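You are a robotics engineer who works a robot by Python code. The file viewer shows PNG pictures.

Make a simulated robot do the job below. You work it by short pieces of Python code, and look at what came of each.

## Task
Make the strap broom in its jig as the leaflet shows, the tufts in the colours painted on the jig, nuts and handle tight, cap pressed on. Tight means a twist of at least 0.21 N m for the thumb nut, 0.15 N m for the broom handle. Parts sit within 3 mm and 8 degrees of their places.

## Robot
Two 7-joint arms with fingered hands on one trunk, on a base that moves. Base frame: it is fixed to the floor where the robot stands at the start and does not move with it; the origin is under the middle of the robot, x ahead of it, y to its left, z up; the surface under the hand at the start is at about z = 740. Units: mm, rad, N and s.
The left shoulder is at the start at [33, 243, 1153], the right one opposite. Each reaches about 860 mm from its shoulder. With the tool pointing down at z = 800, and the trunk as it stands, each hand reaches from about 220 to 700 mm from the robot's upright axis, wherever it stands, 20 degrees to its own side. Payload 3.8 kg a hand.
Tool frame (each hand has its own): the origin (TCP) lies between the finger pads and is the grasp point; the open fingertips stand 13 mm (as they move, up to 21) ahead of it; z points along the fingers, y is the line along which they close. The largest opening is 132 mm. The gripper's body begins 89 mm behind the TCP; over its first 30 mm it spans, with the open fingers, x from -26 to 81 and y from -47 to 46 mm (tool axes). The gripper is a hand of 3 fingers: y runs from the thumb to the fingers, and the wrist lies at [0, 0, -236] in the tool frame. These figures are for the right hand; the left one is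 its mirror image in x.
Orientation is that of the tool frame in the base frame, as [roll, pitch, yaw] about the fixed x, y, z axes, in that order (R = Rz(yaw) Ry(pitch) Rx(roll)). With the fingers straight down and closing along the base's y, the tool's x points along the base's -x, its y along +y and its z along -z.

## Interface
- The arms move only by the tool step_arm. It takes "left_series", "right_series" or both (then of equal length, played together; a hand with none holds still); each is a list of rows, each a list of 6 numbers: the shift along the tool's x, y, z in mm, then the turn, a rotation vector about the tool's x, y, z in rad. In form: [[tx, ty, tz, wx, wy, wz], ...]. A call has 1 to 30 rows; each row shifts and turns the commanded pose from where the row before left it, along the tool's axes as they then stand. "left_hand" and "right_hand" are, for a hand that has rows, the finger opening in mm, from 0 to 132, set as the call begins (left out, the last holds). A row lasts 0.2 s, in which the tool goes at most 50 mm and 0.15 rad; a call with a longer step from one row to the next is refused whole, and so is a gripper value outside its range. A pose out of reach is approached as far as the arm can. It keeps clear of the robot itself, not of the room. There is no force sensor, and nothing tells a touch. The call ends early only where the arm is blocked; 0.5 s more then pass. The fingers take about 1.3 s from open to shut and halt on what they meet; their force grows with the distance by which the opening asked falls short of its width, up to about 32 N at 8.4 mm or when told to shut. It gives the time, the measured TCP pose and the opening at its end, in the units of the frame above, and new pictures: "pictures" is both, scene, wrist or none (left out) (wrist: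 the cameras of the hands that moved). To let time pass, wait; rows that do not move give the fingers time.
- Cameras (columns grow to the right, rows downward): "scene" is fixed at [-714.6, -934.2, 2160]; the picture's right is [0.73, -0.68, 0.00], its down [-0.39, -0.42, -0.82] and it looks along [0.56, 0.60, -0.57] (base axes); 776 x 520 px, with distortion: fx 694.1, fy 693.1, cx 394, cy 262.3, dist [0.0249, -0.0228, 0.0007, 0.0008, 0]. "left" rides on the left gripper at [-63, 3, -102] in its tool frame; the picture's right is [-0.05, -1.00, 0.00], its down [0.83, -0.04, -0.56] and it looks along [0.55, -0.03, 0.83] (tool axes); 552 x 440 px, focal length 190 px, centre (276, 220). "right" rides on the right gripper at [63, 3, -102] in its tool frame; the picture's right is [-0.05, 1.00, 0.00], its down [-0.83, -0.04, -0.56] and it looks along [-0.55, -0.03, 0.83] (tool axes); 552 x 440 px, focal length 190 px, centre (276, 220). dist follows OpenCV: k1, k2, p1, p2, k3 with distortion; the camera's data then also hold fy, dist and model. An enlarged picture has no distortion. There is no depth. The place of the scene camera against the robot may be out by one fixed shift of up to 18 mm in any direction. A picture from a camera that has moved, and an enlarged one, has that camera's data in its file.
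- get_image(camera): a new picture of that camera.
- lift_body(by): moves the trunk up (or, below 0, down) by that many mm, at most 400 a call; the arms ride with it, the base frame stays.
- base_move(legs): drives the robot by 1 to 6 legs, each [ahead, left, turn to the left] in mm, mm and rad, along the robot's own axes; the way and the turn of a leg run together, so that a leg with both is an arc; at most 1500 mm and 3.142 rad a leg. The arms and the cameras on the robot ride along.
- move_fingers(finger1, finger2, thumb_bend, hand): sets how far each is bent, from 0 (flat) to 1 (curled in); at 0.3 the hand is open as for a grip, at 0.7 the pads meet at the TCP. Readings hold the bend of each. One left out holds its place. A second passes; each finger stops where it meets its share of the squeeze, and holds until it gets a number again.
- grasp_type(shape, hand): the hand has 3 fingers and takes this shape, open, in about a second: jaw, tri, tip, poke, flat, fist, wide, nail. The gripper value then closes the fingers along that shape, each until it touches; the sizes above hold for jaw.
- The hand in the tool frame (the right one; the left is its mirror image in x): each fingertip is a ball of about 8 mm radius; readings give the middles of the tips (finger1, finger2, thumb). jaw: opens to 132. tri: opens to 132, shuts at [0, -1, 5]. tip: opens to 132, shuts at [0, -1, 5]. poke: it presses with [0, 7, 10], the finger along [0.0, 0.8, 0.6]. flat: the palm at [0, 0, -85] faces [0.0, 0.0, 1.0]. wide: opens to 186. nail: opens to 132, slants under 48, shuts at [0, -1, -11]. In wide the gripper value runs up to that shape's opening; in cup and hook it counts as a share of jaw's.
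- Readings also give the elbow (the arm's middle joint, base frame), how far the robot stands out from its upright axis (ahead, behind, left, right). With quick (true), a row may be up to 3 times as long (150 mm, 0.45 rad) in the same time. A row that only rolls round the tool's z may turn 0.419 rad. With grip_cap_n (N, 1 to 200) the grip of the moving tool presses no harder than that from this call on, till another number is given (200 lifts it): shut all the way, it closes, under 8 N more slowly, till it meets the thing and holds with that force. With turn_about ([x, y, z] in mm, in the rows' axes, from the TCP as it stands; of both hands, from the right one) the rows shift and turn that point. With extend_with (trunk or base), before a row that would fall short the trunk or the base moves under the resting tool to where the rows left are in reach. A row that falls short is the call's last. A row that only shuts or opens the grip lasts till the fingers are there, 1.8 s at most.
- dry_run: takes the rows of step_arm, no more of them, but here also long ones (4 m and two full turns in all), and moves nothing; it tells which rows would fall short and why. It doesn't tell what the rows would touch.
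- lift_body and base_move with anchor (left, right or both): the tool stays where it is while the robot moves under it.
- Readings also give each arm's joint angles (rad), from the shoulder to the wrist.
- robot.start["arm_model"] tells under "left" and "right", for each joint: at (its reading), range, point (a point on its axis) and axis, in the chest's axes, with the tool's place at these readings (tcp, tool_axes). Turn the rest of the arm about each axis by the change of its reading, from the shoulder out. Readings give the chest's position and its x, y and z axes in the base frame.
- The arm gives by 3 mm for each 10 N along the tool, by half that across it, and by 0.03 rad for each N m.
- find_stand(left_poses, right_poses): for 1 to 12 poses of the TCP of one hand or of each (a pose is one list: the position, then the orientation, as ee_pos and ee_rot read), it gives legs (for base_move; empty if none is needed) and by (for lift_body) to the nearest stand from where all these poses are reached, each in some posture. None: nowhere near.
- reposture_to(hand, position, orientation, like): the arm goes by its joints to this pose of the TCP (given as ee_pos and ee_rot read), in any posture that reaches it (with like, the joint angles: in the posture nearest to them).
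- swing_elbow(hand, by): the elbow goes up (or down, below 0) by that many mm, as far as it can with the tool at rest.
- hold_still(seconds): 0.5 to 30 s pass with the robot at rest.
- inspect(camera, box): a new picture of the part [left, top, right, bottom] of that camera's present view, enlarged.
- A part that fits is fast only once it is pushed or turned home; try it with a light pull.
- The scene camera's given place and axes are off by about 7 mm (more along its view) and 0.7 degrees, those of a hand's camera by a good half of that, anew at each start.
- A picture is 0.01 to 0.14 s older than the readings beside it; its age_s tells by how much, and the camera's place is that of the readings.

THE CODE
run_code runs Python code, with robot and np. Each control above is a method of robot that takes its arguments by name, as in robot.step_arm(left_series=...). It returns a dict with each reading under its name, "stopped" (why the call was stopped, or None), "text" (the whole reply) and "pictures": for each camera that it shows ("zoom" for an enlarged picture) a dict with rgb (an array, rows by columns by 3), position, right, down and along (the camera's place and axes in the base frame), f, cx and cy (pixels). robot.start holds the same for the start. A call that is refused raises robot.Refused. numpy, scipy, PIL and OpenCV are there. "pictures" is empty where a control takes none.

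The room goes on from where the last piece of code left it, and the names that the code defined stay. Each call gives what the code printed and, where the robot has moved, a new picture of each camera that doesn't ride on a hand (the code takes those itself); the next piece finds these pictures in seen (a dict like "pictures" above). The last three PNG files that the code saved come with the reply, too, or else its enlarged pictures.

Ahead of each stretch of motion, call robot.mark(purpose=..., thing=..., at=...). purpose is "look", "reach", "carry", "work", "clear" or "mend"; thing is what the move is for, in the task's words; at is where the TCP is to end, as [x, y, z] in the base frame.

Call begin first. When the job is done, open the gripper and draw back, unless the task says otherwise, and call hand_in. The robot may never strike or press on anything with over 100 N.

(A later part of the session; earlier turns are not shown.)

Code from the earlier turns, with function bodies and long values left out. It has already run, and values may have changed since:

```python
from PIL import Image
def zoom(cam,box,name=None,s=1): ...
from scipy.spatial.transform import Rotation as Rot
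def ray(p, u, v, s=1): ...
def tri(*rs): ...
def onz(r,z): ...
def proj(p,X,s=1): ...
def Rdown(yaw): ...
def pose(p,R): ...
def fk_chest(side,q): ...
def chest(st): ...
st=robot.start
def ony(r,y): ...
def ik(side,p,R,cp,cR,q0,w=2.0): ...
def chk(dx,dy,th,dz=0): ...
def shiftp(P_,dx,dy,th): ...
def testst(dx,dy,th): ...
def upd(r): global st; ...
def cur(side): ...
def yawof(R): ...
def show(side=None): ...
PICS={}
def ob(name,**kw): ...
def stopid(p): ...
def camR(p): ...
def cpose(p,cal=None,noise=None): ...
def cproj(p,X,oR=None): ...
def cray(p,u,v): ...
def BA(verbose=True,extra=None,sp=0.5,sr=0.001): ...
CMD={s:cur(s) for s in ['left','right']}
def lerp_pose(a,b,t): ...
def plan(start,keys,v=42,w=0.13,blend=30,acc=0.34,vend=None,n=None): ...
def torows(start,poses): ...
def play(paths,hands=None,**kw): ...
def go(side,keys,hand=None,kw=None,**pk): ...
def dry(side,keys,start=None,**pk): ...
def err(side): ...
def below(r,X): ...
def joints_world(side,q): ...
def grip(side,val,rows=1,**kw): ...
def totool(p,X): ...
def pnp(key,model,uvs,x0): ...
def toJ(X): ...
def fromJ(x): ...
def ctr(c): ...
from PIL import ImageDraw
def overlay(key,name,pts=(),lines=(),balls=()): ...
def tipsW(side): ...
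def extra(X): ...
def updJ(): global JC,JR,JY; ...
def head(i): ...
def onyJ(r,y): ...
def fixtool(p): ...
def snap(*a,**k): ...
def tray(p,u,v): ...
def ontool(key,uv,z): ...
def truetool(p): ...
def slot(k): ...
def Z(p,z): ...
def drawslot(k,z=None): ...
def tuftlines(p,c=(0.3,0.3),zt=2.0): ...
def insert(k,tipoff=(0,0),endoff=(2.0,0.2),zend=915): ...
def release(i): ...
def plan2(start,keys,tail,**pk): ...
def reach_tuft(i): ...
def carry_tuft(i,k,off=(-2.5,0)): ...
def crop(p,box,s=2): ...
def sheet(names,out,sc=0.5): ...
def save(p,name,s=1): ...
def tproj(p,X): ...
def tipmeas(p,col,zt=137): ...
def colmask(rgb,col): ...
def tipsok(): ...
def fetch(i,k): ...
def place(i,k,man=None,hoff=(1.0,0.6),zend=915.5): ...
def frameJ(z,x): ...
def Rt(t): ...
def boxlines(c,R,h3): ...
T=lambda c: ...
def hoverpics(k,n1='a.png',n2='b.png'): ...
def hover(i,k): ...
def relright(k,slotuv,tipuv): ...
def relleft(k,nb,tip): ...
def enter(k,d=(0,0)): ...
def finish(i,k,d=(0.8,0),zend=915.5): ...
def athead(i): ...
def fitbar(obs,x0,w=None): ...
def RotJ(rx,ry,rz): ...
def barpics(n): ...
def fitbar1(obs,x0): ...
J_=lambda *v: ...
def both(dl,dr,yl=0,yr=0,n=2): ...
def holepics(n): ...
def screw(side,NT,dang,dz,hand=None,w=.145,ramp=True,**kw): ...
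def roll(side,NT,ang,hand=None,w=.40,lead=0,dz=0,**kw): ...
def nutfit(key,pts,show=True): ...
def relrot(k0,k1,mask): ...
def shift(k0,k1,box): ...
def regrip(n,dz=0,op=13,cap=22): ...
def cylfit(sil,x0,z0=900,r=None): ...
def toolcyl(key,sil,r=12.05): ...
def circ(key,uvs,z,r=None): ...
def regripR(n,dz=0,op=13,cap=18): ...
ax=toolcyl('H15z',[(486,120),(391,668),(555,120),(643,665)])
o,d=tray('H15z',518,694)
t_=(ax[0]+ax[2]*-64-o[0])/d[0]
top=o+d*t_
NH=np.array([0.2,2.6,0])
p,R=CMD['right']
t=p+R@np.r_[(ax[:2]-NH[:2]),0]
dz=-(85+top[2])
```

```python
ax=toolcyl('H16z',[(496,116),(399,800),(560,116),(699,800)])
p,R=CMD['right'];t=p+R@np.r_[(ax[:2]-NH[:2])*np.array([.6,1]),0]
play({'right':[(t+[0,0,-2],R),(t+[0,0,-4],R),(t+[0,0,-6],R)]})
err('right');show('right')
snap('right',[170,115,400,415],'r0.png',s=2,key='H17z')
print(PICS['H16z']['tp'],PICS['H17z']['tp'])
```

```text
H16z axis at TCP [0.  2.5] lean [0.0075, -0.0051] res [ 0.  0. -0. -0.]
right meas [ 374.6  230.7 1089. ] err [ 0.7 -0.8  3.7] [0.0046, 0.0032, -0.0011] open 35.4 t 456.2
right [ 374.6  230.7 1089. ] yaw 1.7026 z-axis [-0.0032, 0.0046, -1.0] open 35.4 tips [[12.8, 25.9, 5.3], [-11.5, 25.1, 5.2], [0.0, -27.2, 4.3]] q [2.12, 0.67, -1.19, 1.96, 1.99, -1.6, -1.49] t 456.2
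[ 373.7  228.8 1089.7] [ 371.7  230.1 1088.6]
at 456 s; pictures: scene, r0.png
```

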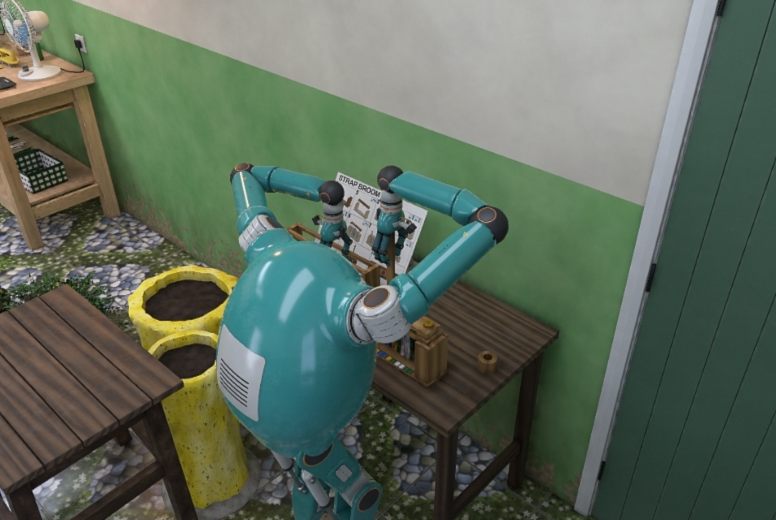

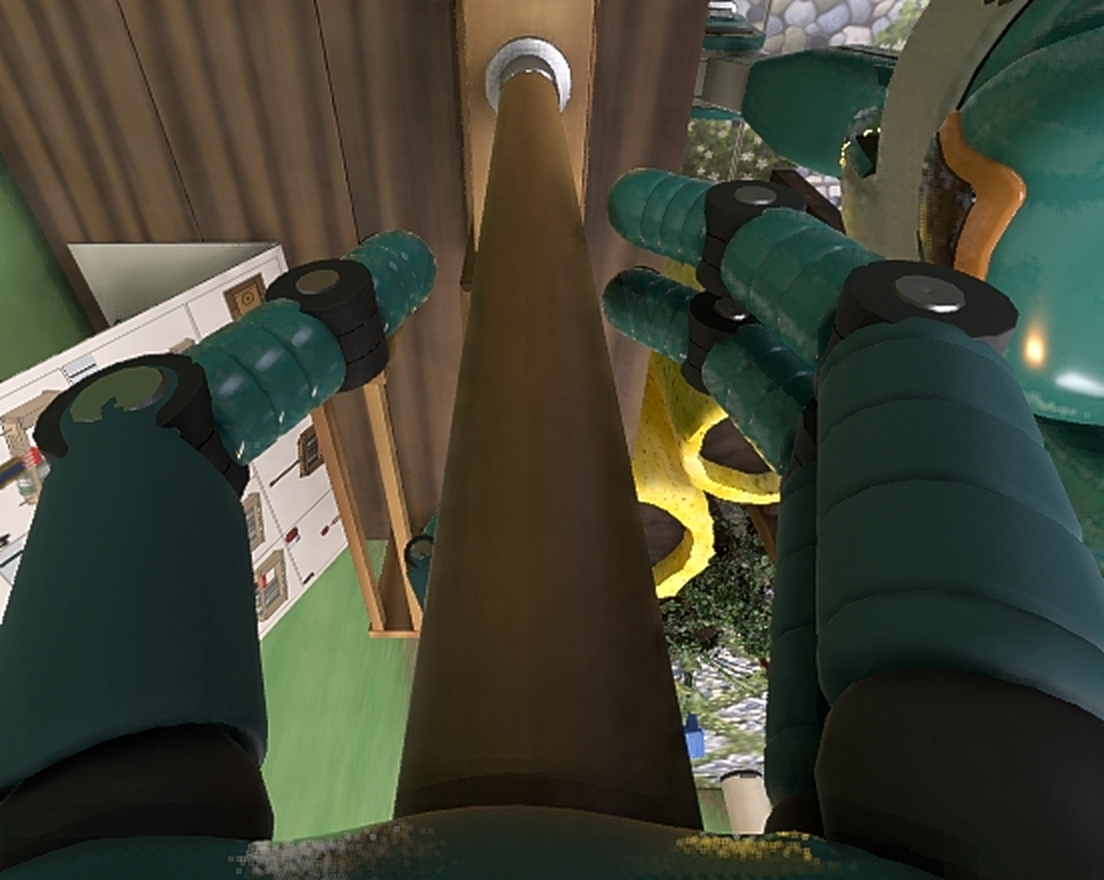

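```python
robot.mark(purpose='work',thing='broom handle',at=[373,229,1089])
p,R=CMD['right']
play({'right':[(p+[0,0,-1.2],R),(p+[0,0,-2.5],R),(p+[0,0,-2.5],R)]},{'right':12},grip_cap_n=20)
err('right');show('right')
snap('right',[225,250,345,385],'t0.png',s=1,key='H18t')
snap('left',[247,335,283,366],'g0.png',s=1,key='H18g')
roll('right',NH,np.radians(70),w=.18)
err('right');show('right')
snap('right',[225,250,345,385],'t1.png',s=1,key='H19t')
snap('left',[247,335,283,366],'g1.png',s=1,key='H19g')
sheet(['t0.png','t1.png'],'t.png',1);sheet(['g0.png','g1.png'],'g.png',1)
snap('right',[170,115,400,415],'r0.png',s=2,key='H19z')
```

```text
right meas [ 374.7  231.  1088.7] err [ 0.8 -0.5  5.9] [0.0083, 0.0057, -0.0001] open 17.8 t 457.3
right [ 374.7  231.  1088.7] yaw 1.7036 z-axis [-0.0057, 0.0083, -0.9999] open 17.8 tips [[12.4, 16.8, 4.8], [-12.4, 15.3, 4.6], [-0.1, -16.9, 2.8]] q [2.12, 0.67, -1.19, 1.96, 1.99, -1.6, -1.49] t 457.3
t: 459.4
left_ee_pos: [355.8, 457.0, 965.5]
left_ee_rot: [-3.14, 0.003, -1.493]
left_opening: 50.9
left_shape: jaw
left_bend: [0.54, 0.54, 0.55]
left_fingertips: [[-11.9, 33.2, 6.2], [11.8, 35.0, 4.5], [0.4, -34.6, 5.7]]
left_joint angles: [1.122, 1.499, -0.66, 2.51, -1.421, 1.634, 1.381]
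left_elbow: [248.5, 734.9, 1178.7]
right_ee_pos: [372.9, 226.2, 1089.6]
right_ee_rot: [3.14, -0.014, -2.646]
right_opening: 16.3
right_shape: jaw
right_bend: [0.71, 0.64, 0.65]
right_fingertips: [[11.2, 8.0, 3.7], [-12.4, 17.1, 4.7], [0.4, -15.0, 3.0]]
right_joint angles: [2.25, 0.717, -1.346, 1.958, 2.086, -1.484, -0.353]
right_elbow: [392.8, -70.7, 1336.7]
right joints allow a turn about the tool's z of: [3.84, -2.793]
trunk travel left (down, up): [-454.0, 28.0]
robot x, y, heading: [61.6, 205.6, -0.002]
stands out: [397.0, 280.0, 591.0, 330.0]
chest position: [68.1, 202.0, 1159.7]
chest axes: [[0.9704, 0.0002, -0.2416], [0.0, 1.0, 0.0008], [0.2416, -0.0008, 0.9704]]
Traceback (most recent call last):
  File "code179", line 7, in <module>
    roll('right',NH,np.radians(70),w=.18)
    ~~~~^^^^^^^^^^^^^^^^^^^^^^^^^^^^^^^^^
  File "code118", line 13, in roll
    if r['stopped'] or e>6 or er>.06: print(r['text'][:1200]);raise RuntimeError('roll fell short %.1f %.3f'%(e,er))
                                                              ^^^^^^^^^^^^^^^^^^^^^^^^^^^^^^^^^^^^^^^^^^^^^^^^^^^^^^
RuntimeError: roll fell short 7.3 0.020
at 459 s; pictures: scene, t0.png, g0.png
```

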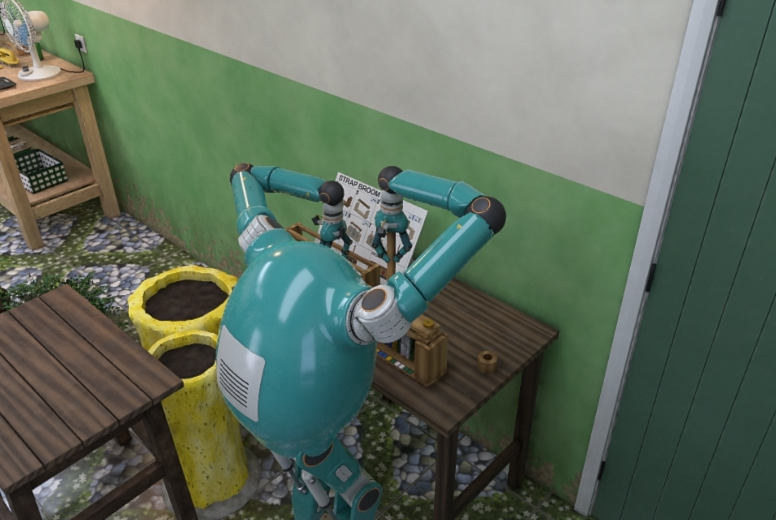

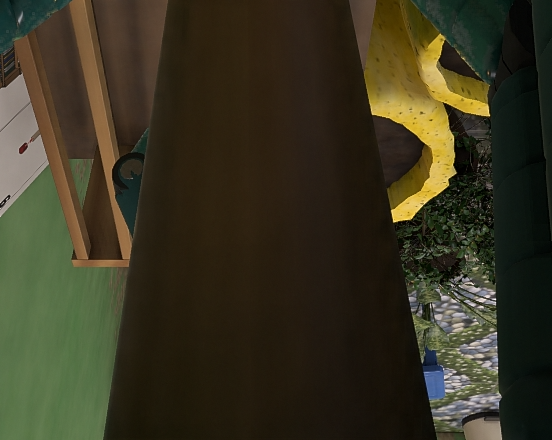

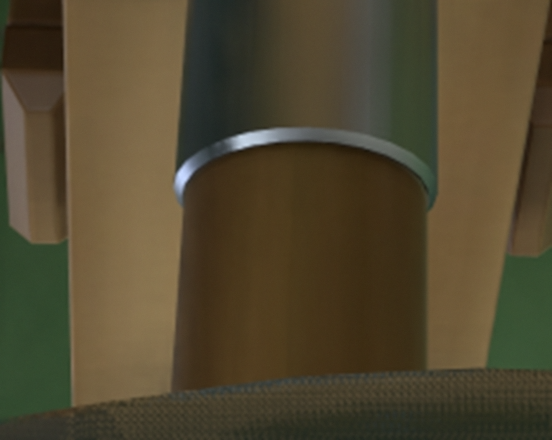

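```python
err('right');show('right')
snap('right',[225,250,345,385],'t1.png',s=1,key='H19t')
snap('left',[247,335,283,366],'g1.png',s=1,key='H19g')
snap('left',[227,305,307,375],'l.png',s=2,key='H19L')
snap('right',None,None,s=2,key='H19')
snap('right',[170,115,400,415],'r0.png',s=2,key='H19z')
sheet(['g0.png','g1.png'],'g.png',1)
```

```text
right meas [ 372.9  226.2 1089.6] err [ 0.2 -2.5  6.8] [-0.0052, 0.0131, 0.0136] open 16.3 t 459.4
right [ 372.9  226.2 1089.6] yaw 0.4956 z-axis [-0.0131, -0.0053, -0.9999] open 16.3 tips [[11.2, 8.0, 3.7], [-12.4, 17.1, 4.7], [0.4, -15.0, 3.0]] q [2.25, 0.72, -1.35, 1.96, 2.09, -1.48, -0.35] t 459.4
at 459 s; pictures: l.png, r0.png, g.png
```

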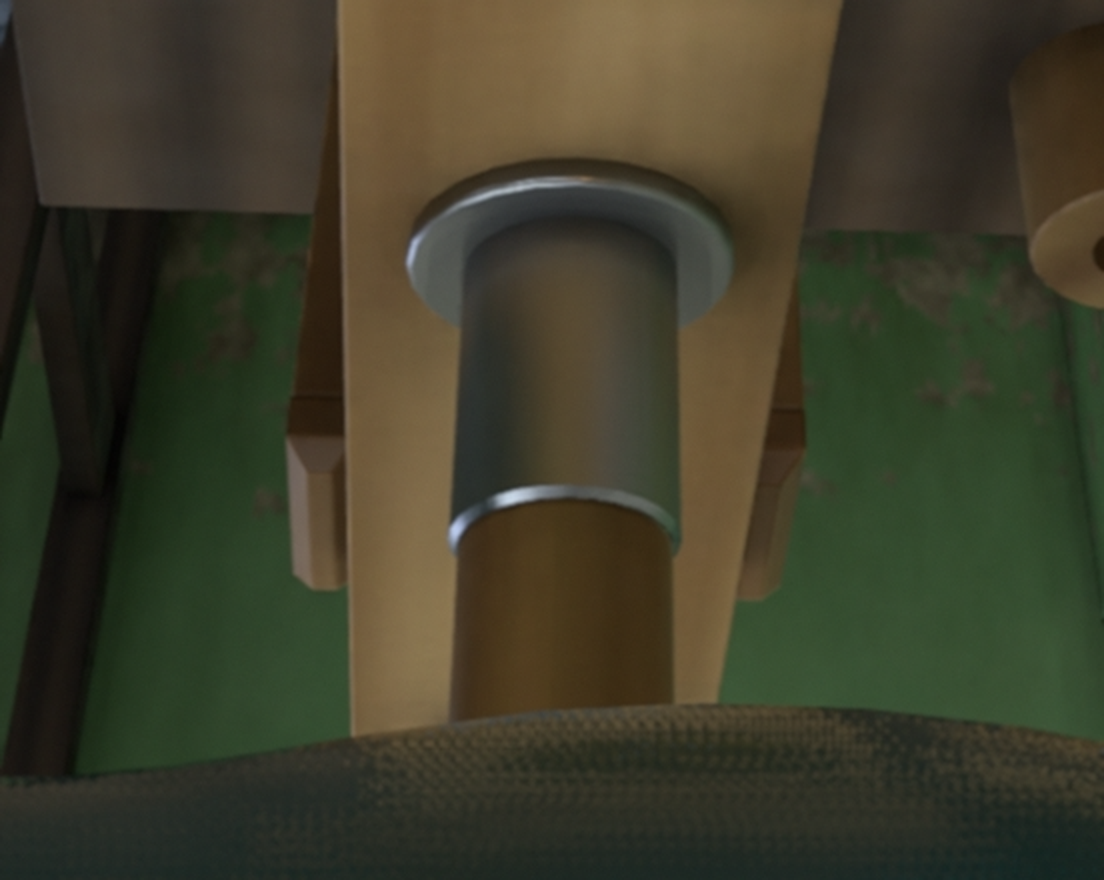

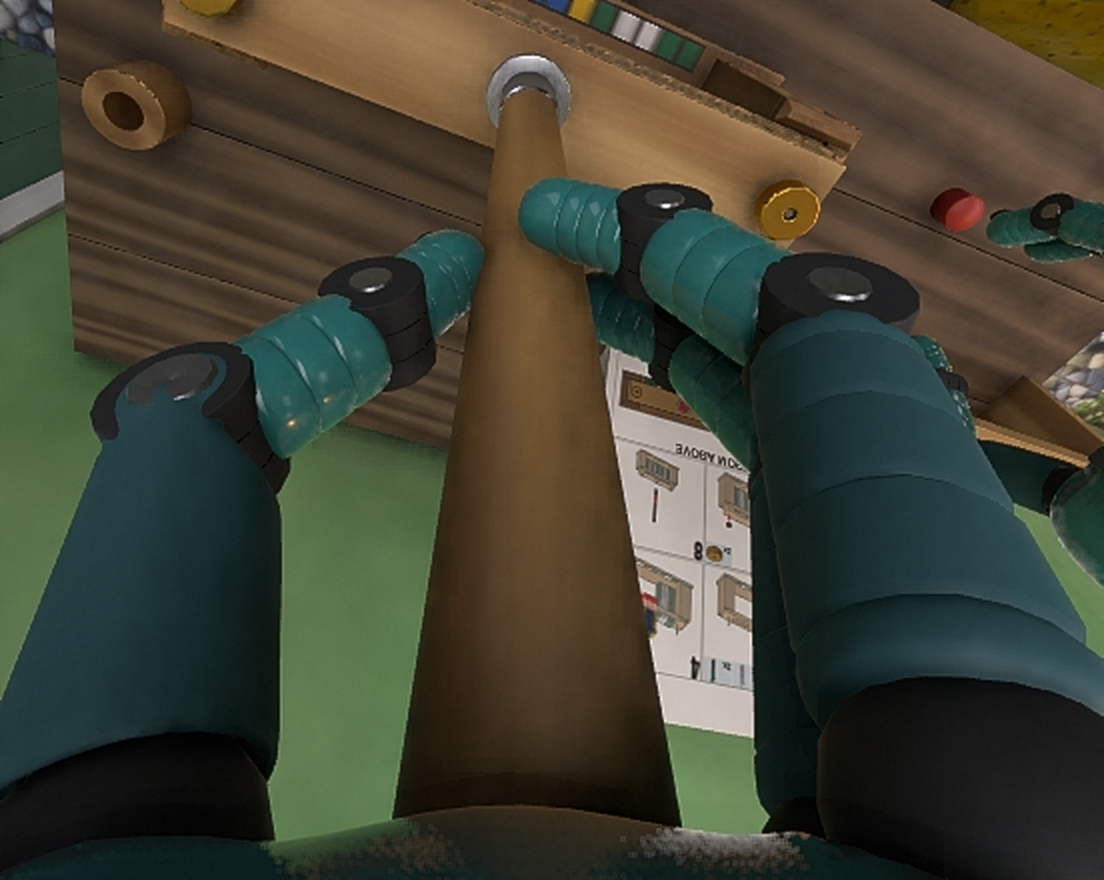

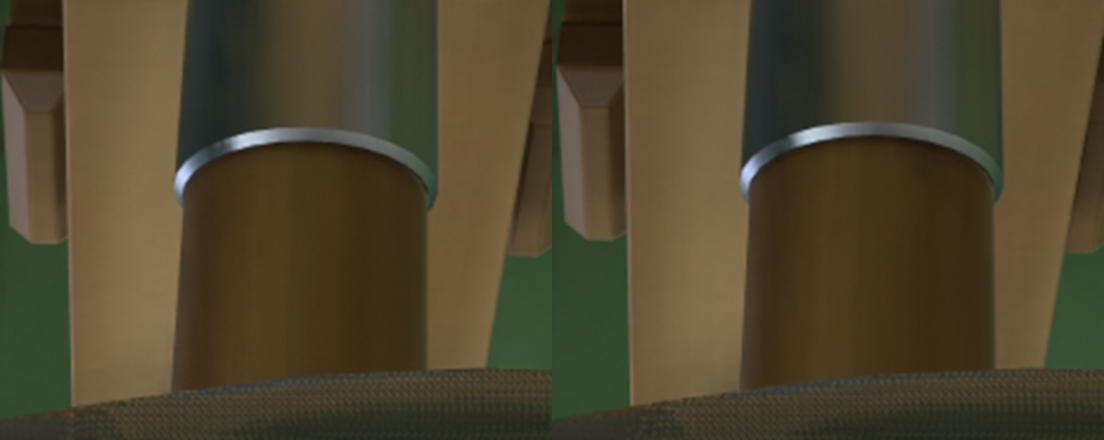

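```python
from scipy.ndimage import gaussian_filter1d as gf, map_coordinates as mc
def grain(key,rows,edges):
    # edges: ((uL,uR) at rows[0], (uL,uR) at rows[1]) in the saved picture's pixels
    P=PICS[key];s=P['s'];im=P['rgb'].astype(float);g=np.log(im[...,0]+im[...,1]+5)
    th=np.radians(np.arange(-62,62.1,1));out=[]
    for t in np.linspace(0,1,40):
        v=rows[0]+t*(rows[1]-rows[0]);l=edges[0][0]+t*(edges[1][0]-edges[0][0]);r=edges[0][1]+t*(edges[1][1]-edges[0][1])
        u=(l+r)/2+(r-l)/2*np.sin(th);out.append(mc(g,[np.full_like(u,(v+.5)/s-.5),(u+.5)/s-.5],order=1))
    pr=np.mean(out,0);return gf(pr,1)-gf(pr,9)
G={'H18g':grain('H18g',(230,360),((182,427),(174,428))),
   'H19g':grain('H19g',(230,360),((749-552,994-552),(742-552,995-552))),
   'H19L':grain('H19L',(580,700),((455,672),(450,672))),
   'H16L':grain('H16L',(580,700),((439,655),(432,654))),
   'H15L':grain('H15L',(580,700),((439,656),(432,655))),
   'H14L':grain('H14L',(600,700),((474,692),(474,696))),
   'H12L':grain('H12L',(580,700),((427,643),(420,641))),
   'H10L':grain('H10L',(610,700),((424,643),(419,641))),
   'H9L':grain('H9L',(620,700),((424,642),(419,641))),
   'H7L':grain('H7L',(640,700),((426,646),(423,646)))}
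im=Image.new('RGB',(900,90*len(G)),'white');D=ImageDraw.Draw(im)
for i,(k,g) in enumerate(G.items()):
    D.text((3,90*i+5),k,fill='black');D.line([(60+j*6.5,90*i+45-1200*x) for j,x in enumerate(g)],fill='blue')
im.save('g.png')
def best(a,b):
    sc=[(np.corrcoef(a[max(0,s):len(a)+min(0,s)],b[max(0,-s):len(b)+min(0,-s)])[0,1],s) for s in range(-80,81)]
    return [(round(c,2),s) for c,s in sorted(sc)[::-1][:2]]
for a,b in (('H18g','H19g'),('H16L','H19L'),('H15L','H14L'),('H10L','H12L'),('H9L','H10L'),('H7L','H9L'),('H12L','H15L'),('H7L','H15L')): print(a,b,best(G[a],G[b]))
```

```text
H18g H19g [(np.float64(0.98), 0), (np.float64(0.97), -1)]
H16L H19L [(np.float64(0.94), -1), (np.float64(0.93), 0)]
H15L H14L [(np.float64(0.85), -79), (np.float64(0.84), -80)]
H10L H12L [(np.float64(0.73), 48), (np.float64(0.72), 49)]
H9L H10L [(np.float64(0.62), 75), (np.float64(0.6), 74)]
H7L H9L [(np.float64(0.78), 80), (np.float64(0.77), -77)]
H12L H15L [(np.float64(0.77), 79), (np.float64(0.76), 78)]
H7L H15L [(np.float64(0.88), 0), (np.float64(0.87), -1)]
at 459 s; pictures: g.png
```

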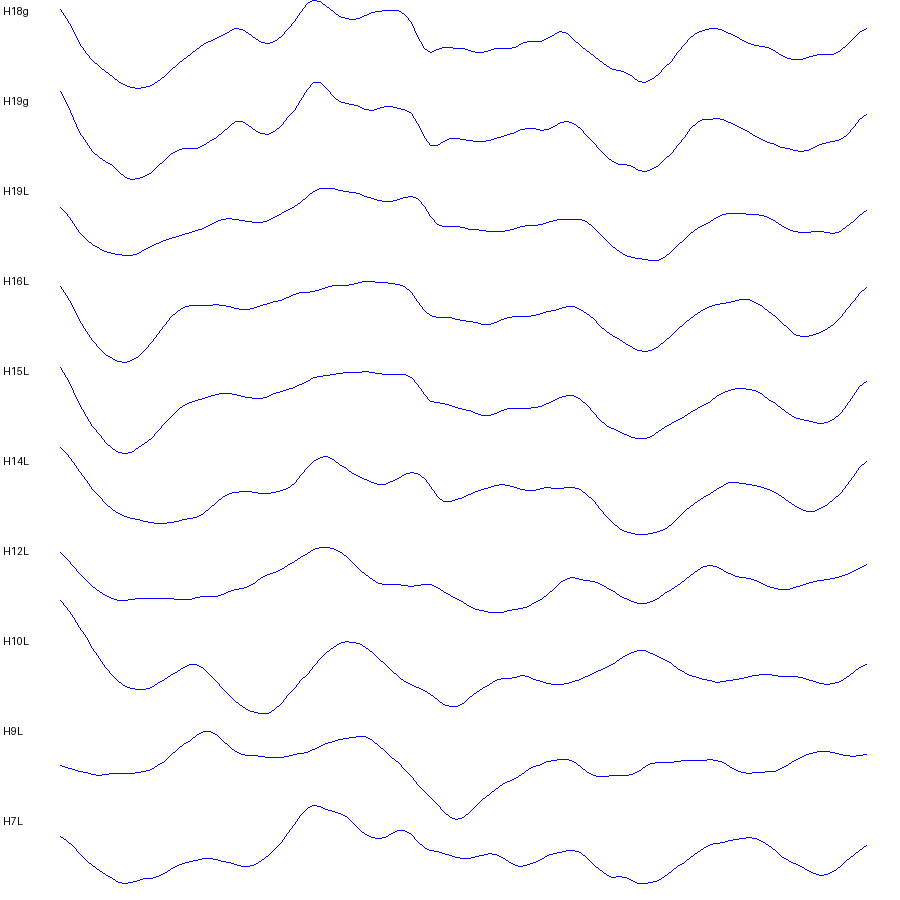

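```python
p,R=CMD['right']
ax_=p+R@np.r_[NH[:2],0]
ps=[(p+[0,0,3],R),(p+[0,0,8],R)]
for t in np.linspace(0,1,9)[1:]:
    Rz=Rot.from_euler('z',np.radians(66)*t).as_matrix();ps.append((ax_+Rz@(p-ax_)+[0,0,8+18*t],Rz@R))
robot.mark(purpose='work',thing='broom handle',at=[373,229,1108])
play({'right':ps},{'right':42})
err('right');show('right')
snap('right',[170,115,400,375],'r0.png',s=2,key='H20z')
snap('left',[227,305,307,375],'l.png',s=2,key='H20L')
```

```text
right meas [ 374.   230.9 1107.1] err [ 0.1 -0.4 -1.7] [-0.001, 0.0005, 0.0037] open 41.3 t 461.8
right [ 374.   230.9 1107.1] yaw 1.6376 z-axis [-0.0005, -0.001, -1.0] open 41.3 tips [[12.0, 29.1, 5.1], [-11.6, 28.4, 5.6], [-0.3, -31.2, 4.7]] q [2.16, 0.68, -1.16, 1.92, 2.03, -1.64, -1.44] t 461.8
at 462 s; pictures: scene, r0.png, l.png
```

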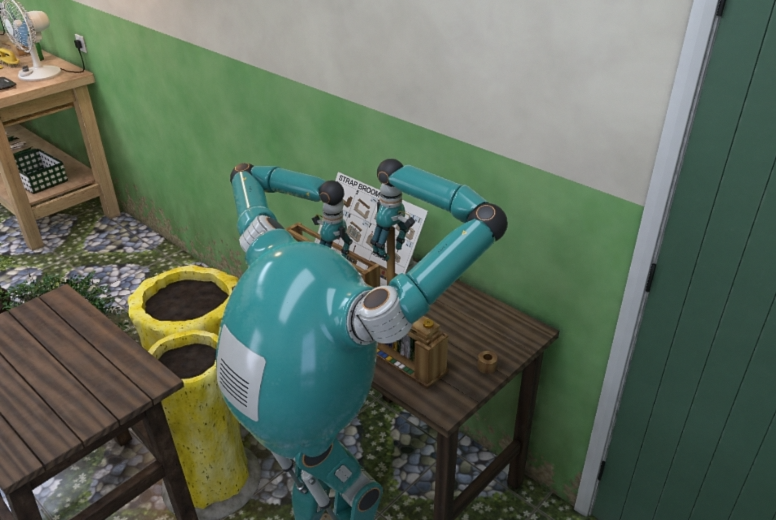

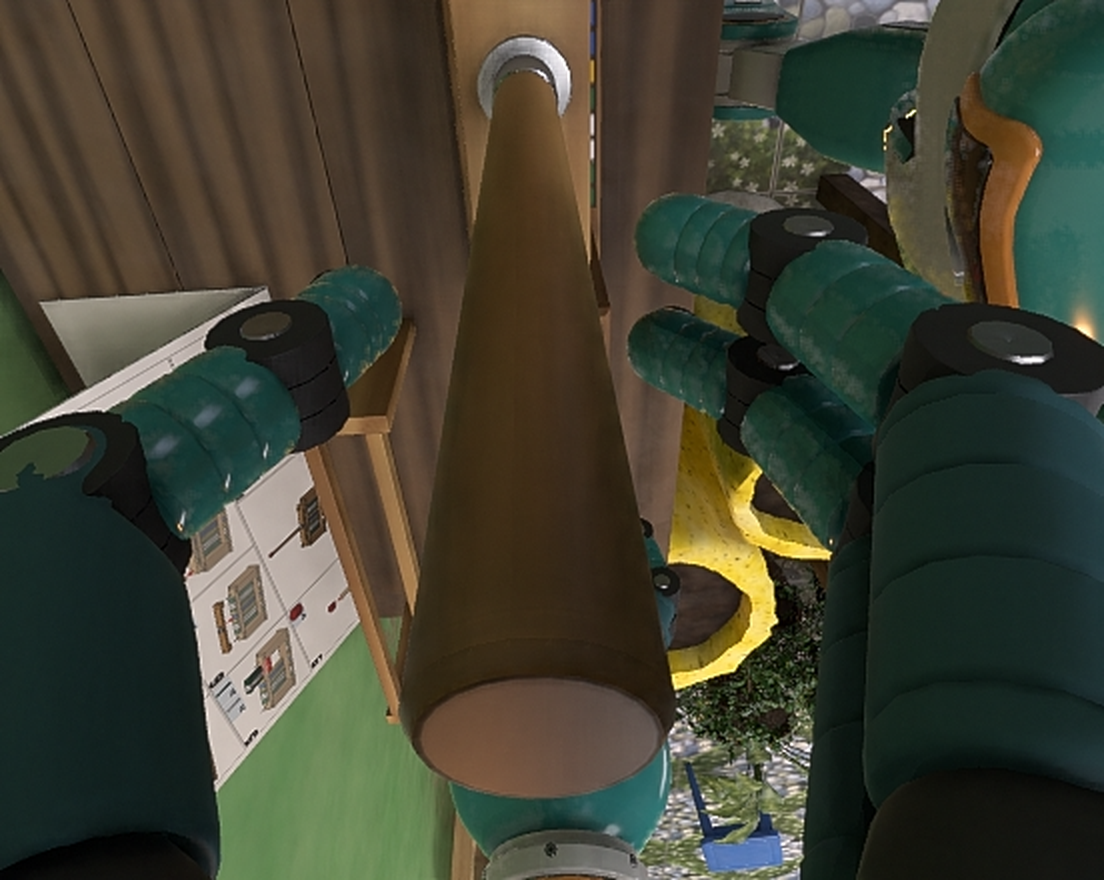

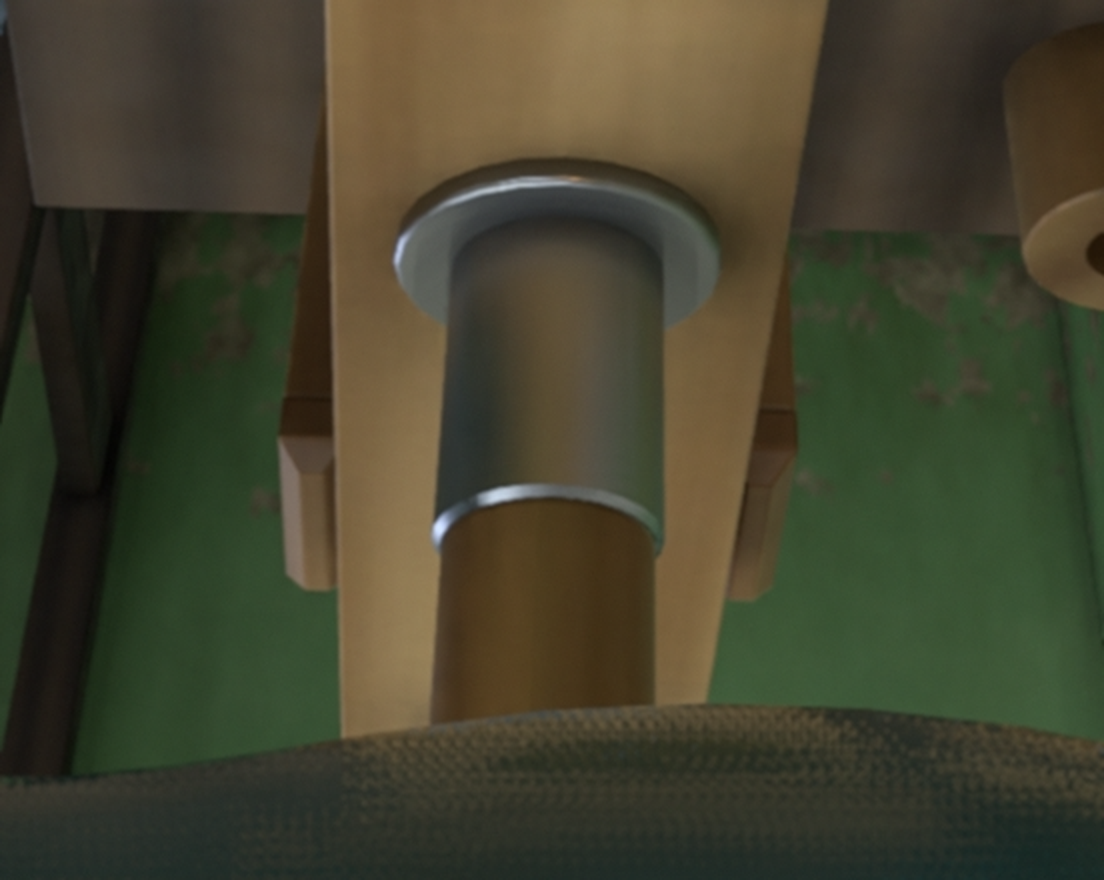

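```python
ax=toolcyl('H20z',[(491,118),(401,712),(562,118),(676,710)])
NH=np.array([0.4,2.6,0])
regripR(ax,op=9,cap=28)
err('right');show('right')
snap('right',[238,285,334,365],'t0.png',s=2,key='H21t')
snap('left',[247,335,283,366],'g0.png',s=1,key='H21g')
roll('right',NH,np.radians(11),w=.12)
err('right');show('right')
snap('right',[238,285,334,365],'t1.png',s=2,key='H22t')
snap('right',None,None,s=2,key='H22')
snap('left',[247,335,283,366],'g1.png',s=1,key='H22g')
sheet(['g0.png','g1.png'],'g.png',1)
```

```text
H20z axis at TCP [1.  2.7] lean [0.0157, 0.0012] res [-0.  0.  0.  0.]
right meas [ 373.7  230.1 1106.9] err [-0.1 -0.6 -1.9] [0.001, 0.0007, -0.0023] open 16.4 t 463.1
right [ 373.7  230.1 1106.9] yaw 1.6316 z-axis [-0.0007, 0.001, -1.0] open 16.4 tips [[12.5, 16.8, 5.0], [-11.9, 13.8, 3.6], [-0.5, -14.9, 3.3]] q [2.16, 0.68, -1.17, 1.93, 2.03, -1.64, -1.43] t 463.1
right meas [ 374.6  229.2 1105.9] err [ 0.7 -1.  -2.9] [0.0024, 0.0033, 0.0037] open 16.3 t 464.2
right [ 374.6  229.2 1105.9] yaw 1.4456 z-axis [-0.0033, 0.0024, -1.0] open 16.3 tips [[12.0, 16.3, 5.0], [-11.9, 13.8, 3.6], [-0.5, -14.9, 3.3]] q [2.18, 0.69, -1.18, 1.93, 2.04, -1.62, -1.26] t 464.2
at 464 s; pictures: scene, t1.png, g1.png, g.png
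```

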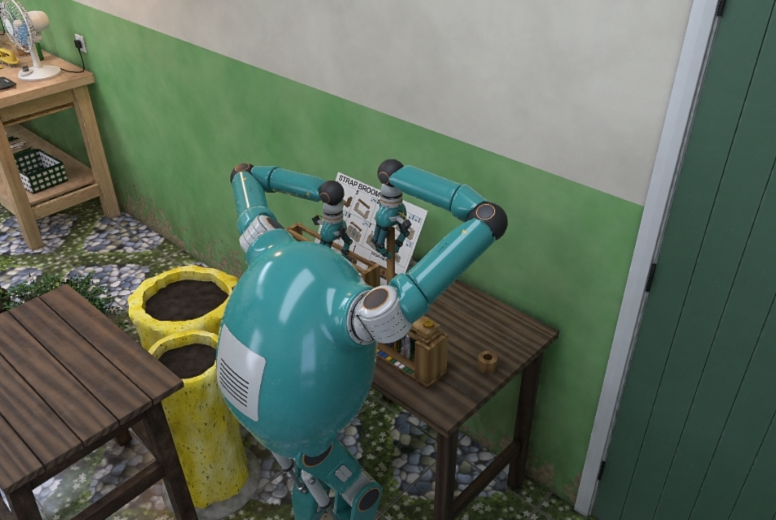

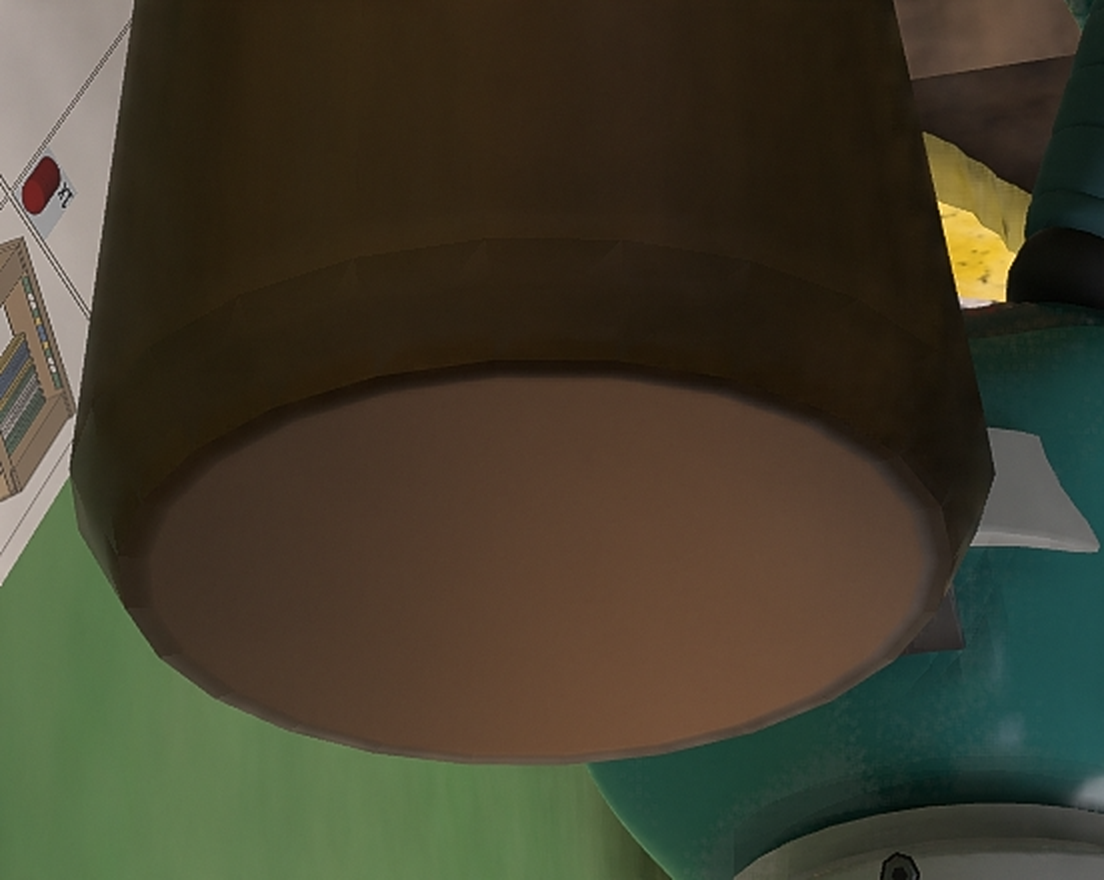

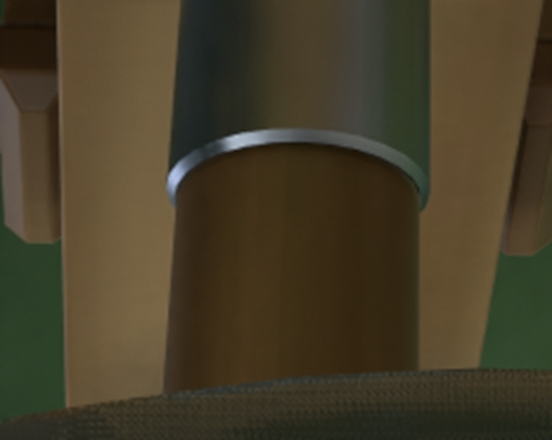

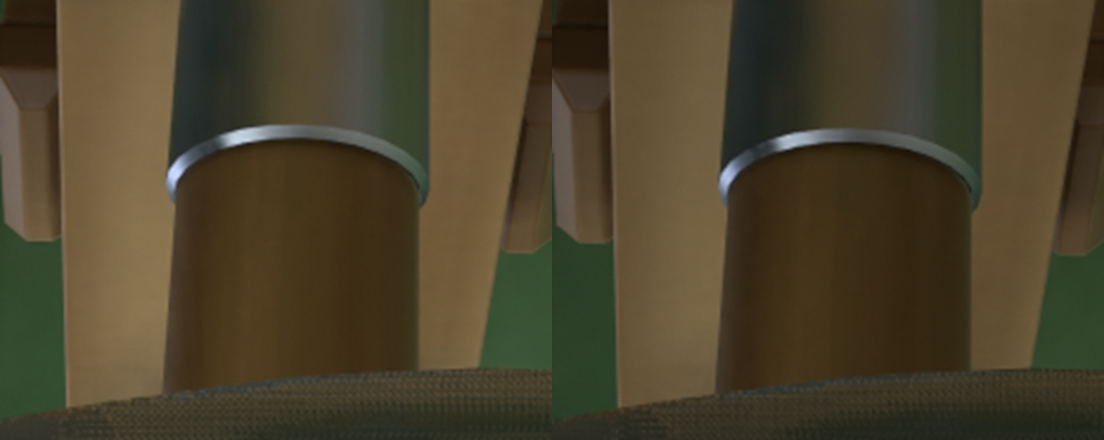

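```python
def gr(key,l0,r0,l1,r1): 
    G[key]=grain(key,(230,360),((l0,r0),(l1,r1)));return G[key]
gr('H21g',174,418,165,418);gr('H22g',174,418,166,418)
def best2(a,b,lo=-3,hi=32):
    sc=[(np.corrcoef(a[max(0,-s):len(a)+min(0,-s)],b[max(0,s):len(b)+min(0,s)])[0,1],s) for s in range(lo,hi)]
    return [(round(float(c),2),s) for c,s in sorted(sc)[::-1][:2]]
print(best2(G['H21g'],G['H22g'],-20,20))
k=23
for i in range(2):
    roll('right',NH,np.radians(24),w=.15)
    err('right');print(st['right_fingertips'])
    snap('left',[247,335,283,366],'g%d.png'%i,s=1,key='H%dg'%k);snap('right',[238,285,334,365],'t%d.png'%i,s=1,key='H%dt'%k);k+=1
    f=st['right_fingertips']
    if f[0][1]<f[1][1]-3: break
sheet(['g0.png','g1.png'],'g.png',1);sheet(['t0.png','t1.png'],'t.png',1)
snap('right',[170,115,400,375],'r0.png',s=2,key='H24z')
```

```text
[(0.99, 0), (0.97, 1)]
right meas [ 374.1  227.  1105.9] err [ 0.4 -2.1 -2.9] [-0.0004, 0.0091, 0.0085] open 15.4 t 465.4
[[12.4, 11.9, 3.5], [-11.9, 16.6, 5.7], [-0.5, -14.9, 3.3]]
at 465 s; pictures: scene, g.png, t.png, r0.png
```

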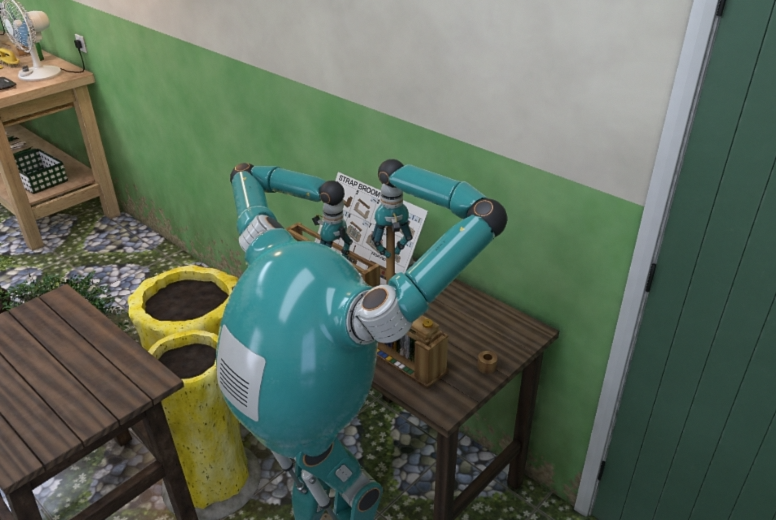

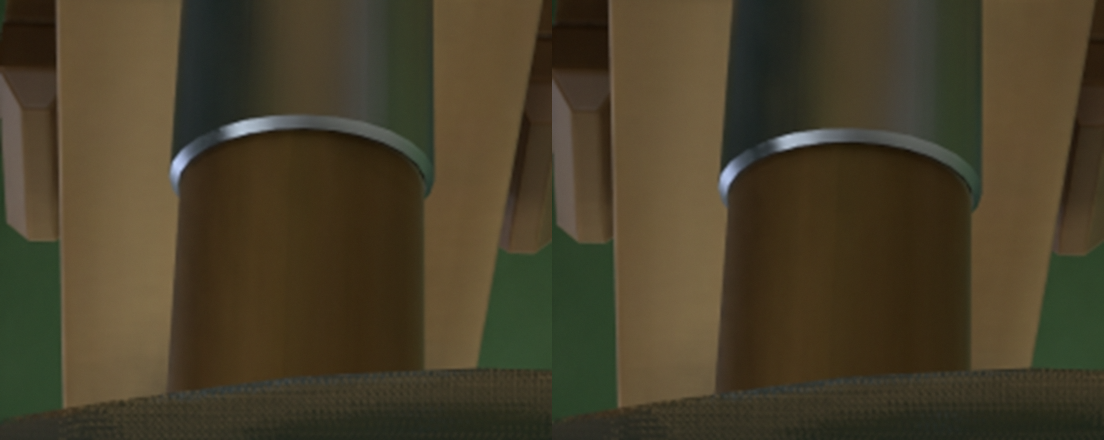

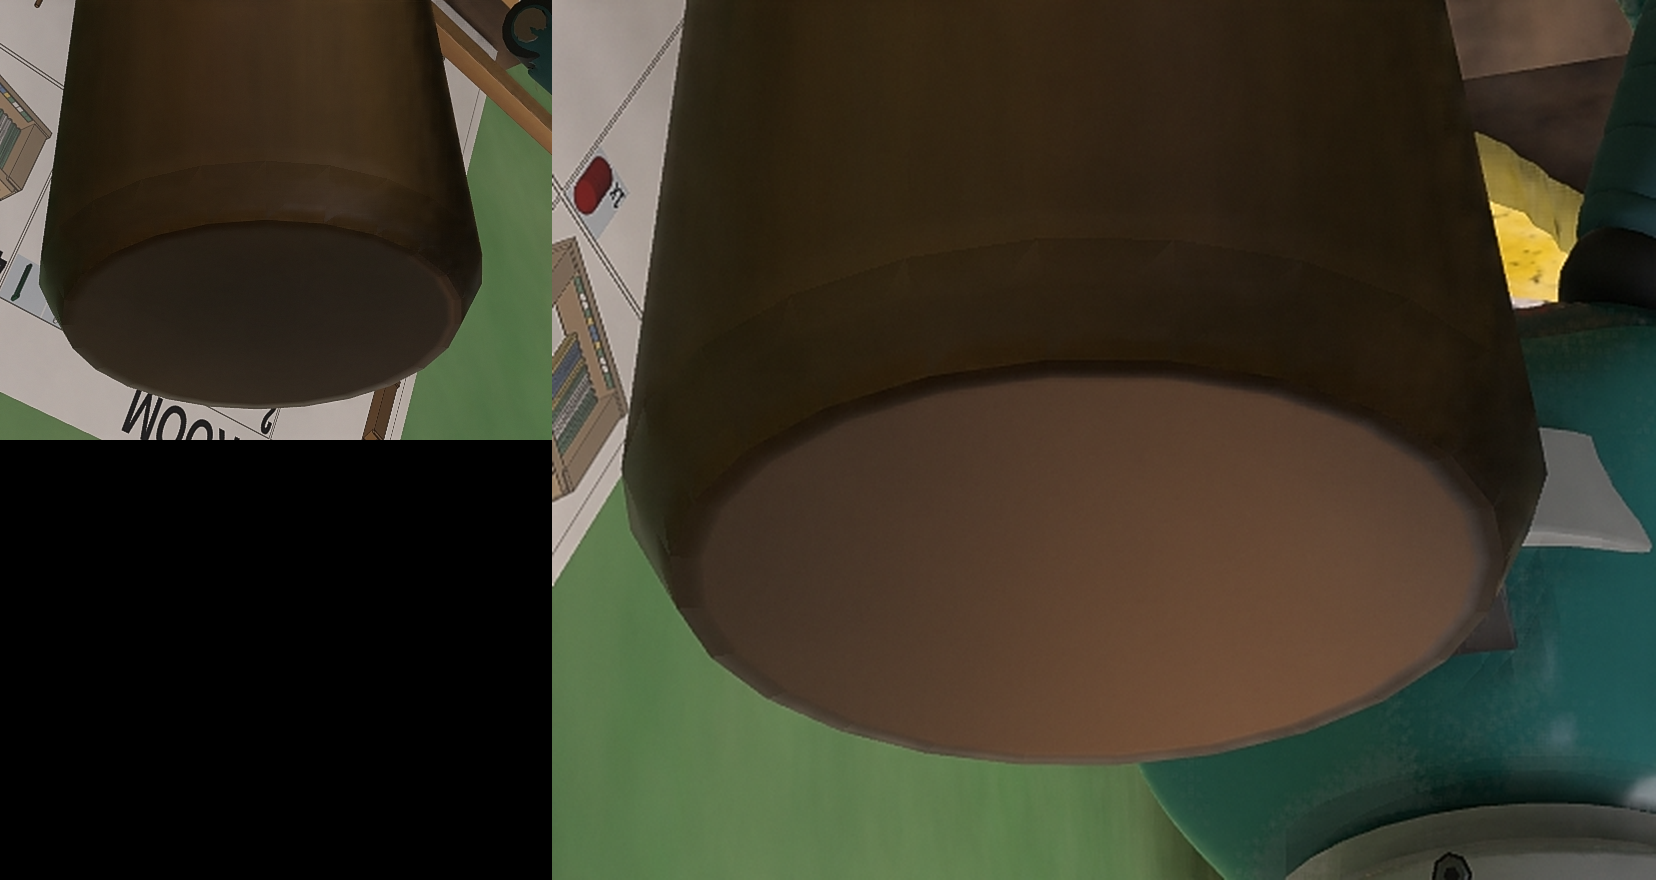

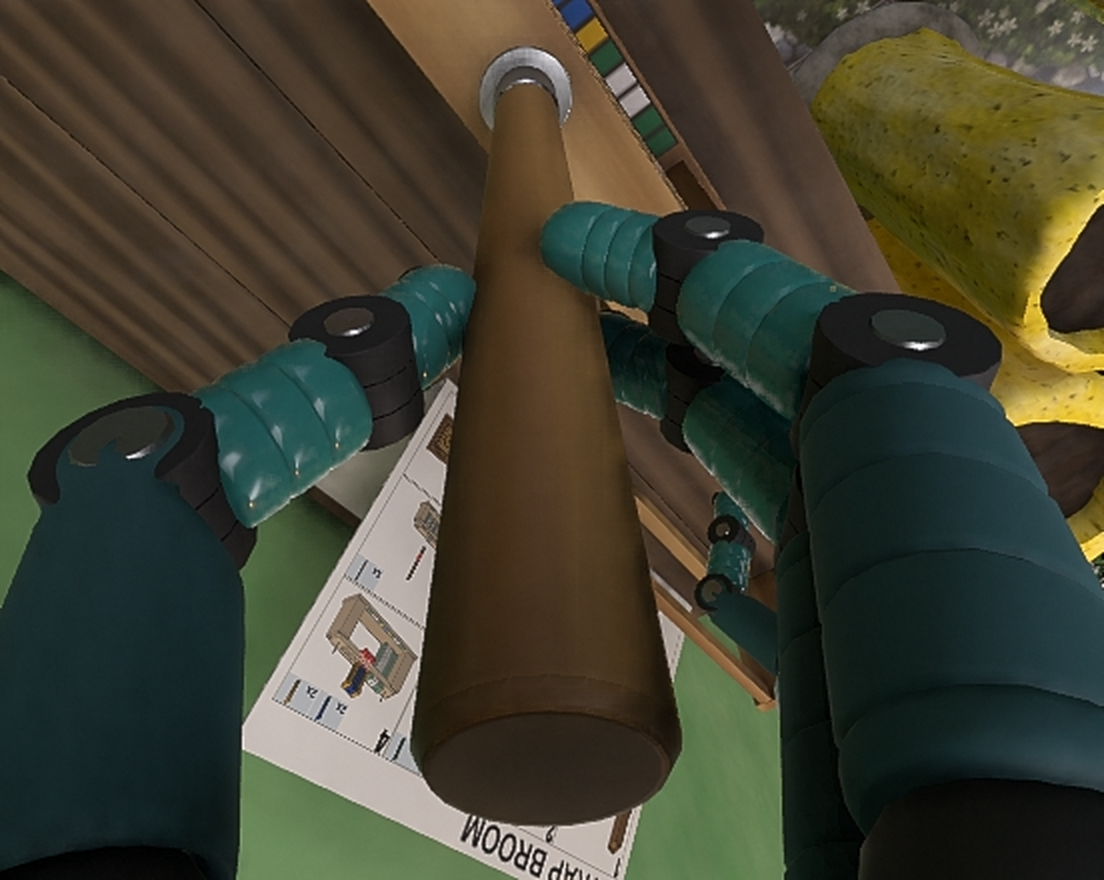

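```python
def enh(key,box,gain=None):
    a=PICS[key]['rgb'].astype(float)[box[1]:box[3],box[0]:box[2]]
    a=np.clip((a/ (np.percentile(a,92)+1))**0.8*230,0,255)
    return Image.fromarray(a.astype(np.uint8)).resize(((box[2]-box[0])*2,(box[3]-box[1])*2),Image.LANCZOS)
ims=[enh('H21t',(0,60,552,260)),enh('H22t',(0,60,552,260)),enh('H23t',(0,100,552,300))]
W=Image.new('RGB',(1104,1200))
for i,m in enumerate(ims): W.paste(m,(0,400*i))
W.save('t.png')
gr('H23g',178,423,170,424)
print(best2(G['H22g'],G['H23g'],-30,30),best2(G['H18g'],G['H23g'],-60,60))
ims=[enh(k,(160,150,440,370)) for k in ('H18g','H19g','H21g','H22g','H23g')]
W=Image.new('RGB',(560,1100))
for i,m in enumerate(ims): W.paste(m.crop((0,180,560,400)),(0,220*i))
W.save('g.png')
```

```text
[(0.96, -1), (0.96, 0)] [(0.96, 0), (0.95, -1)]
at 465 s; pictures: t.png, g.png
```

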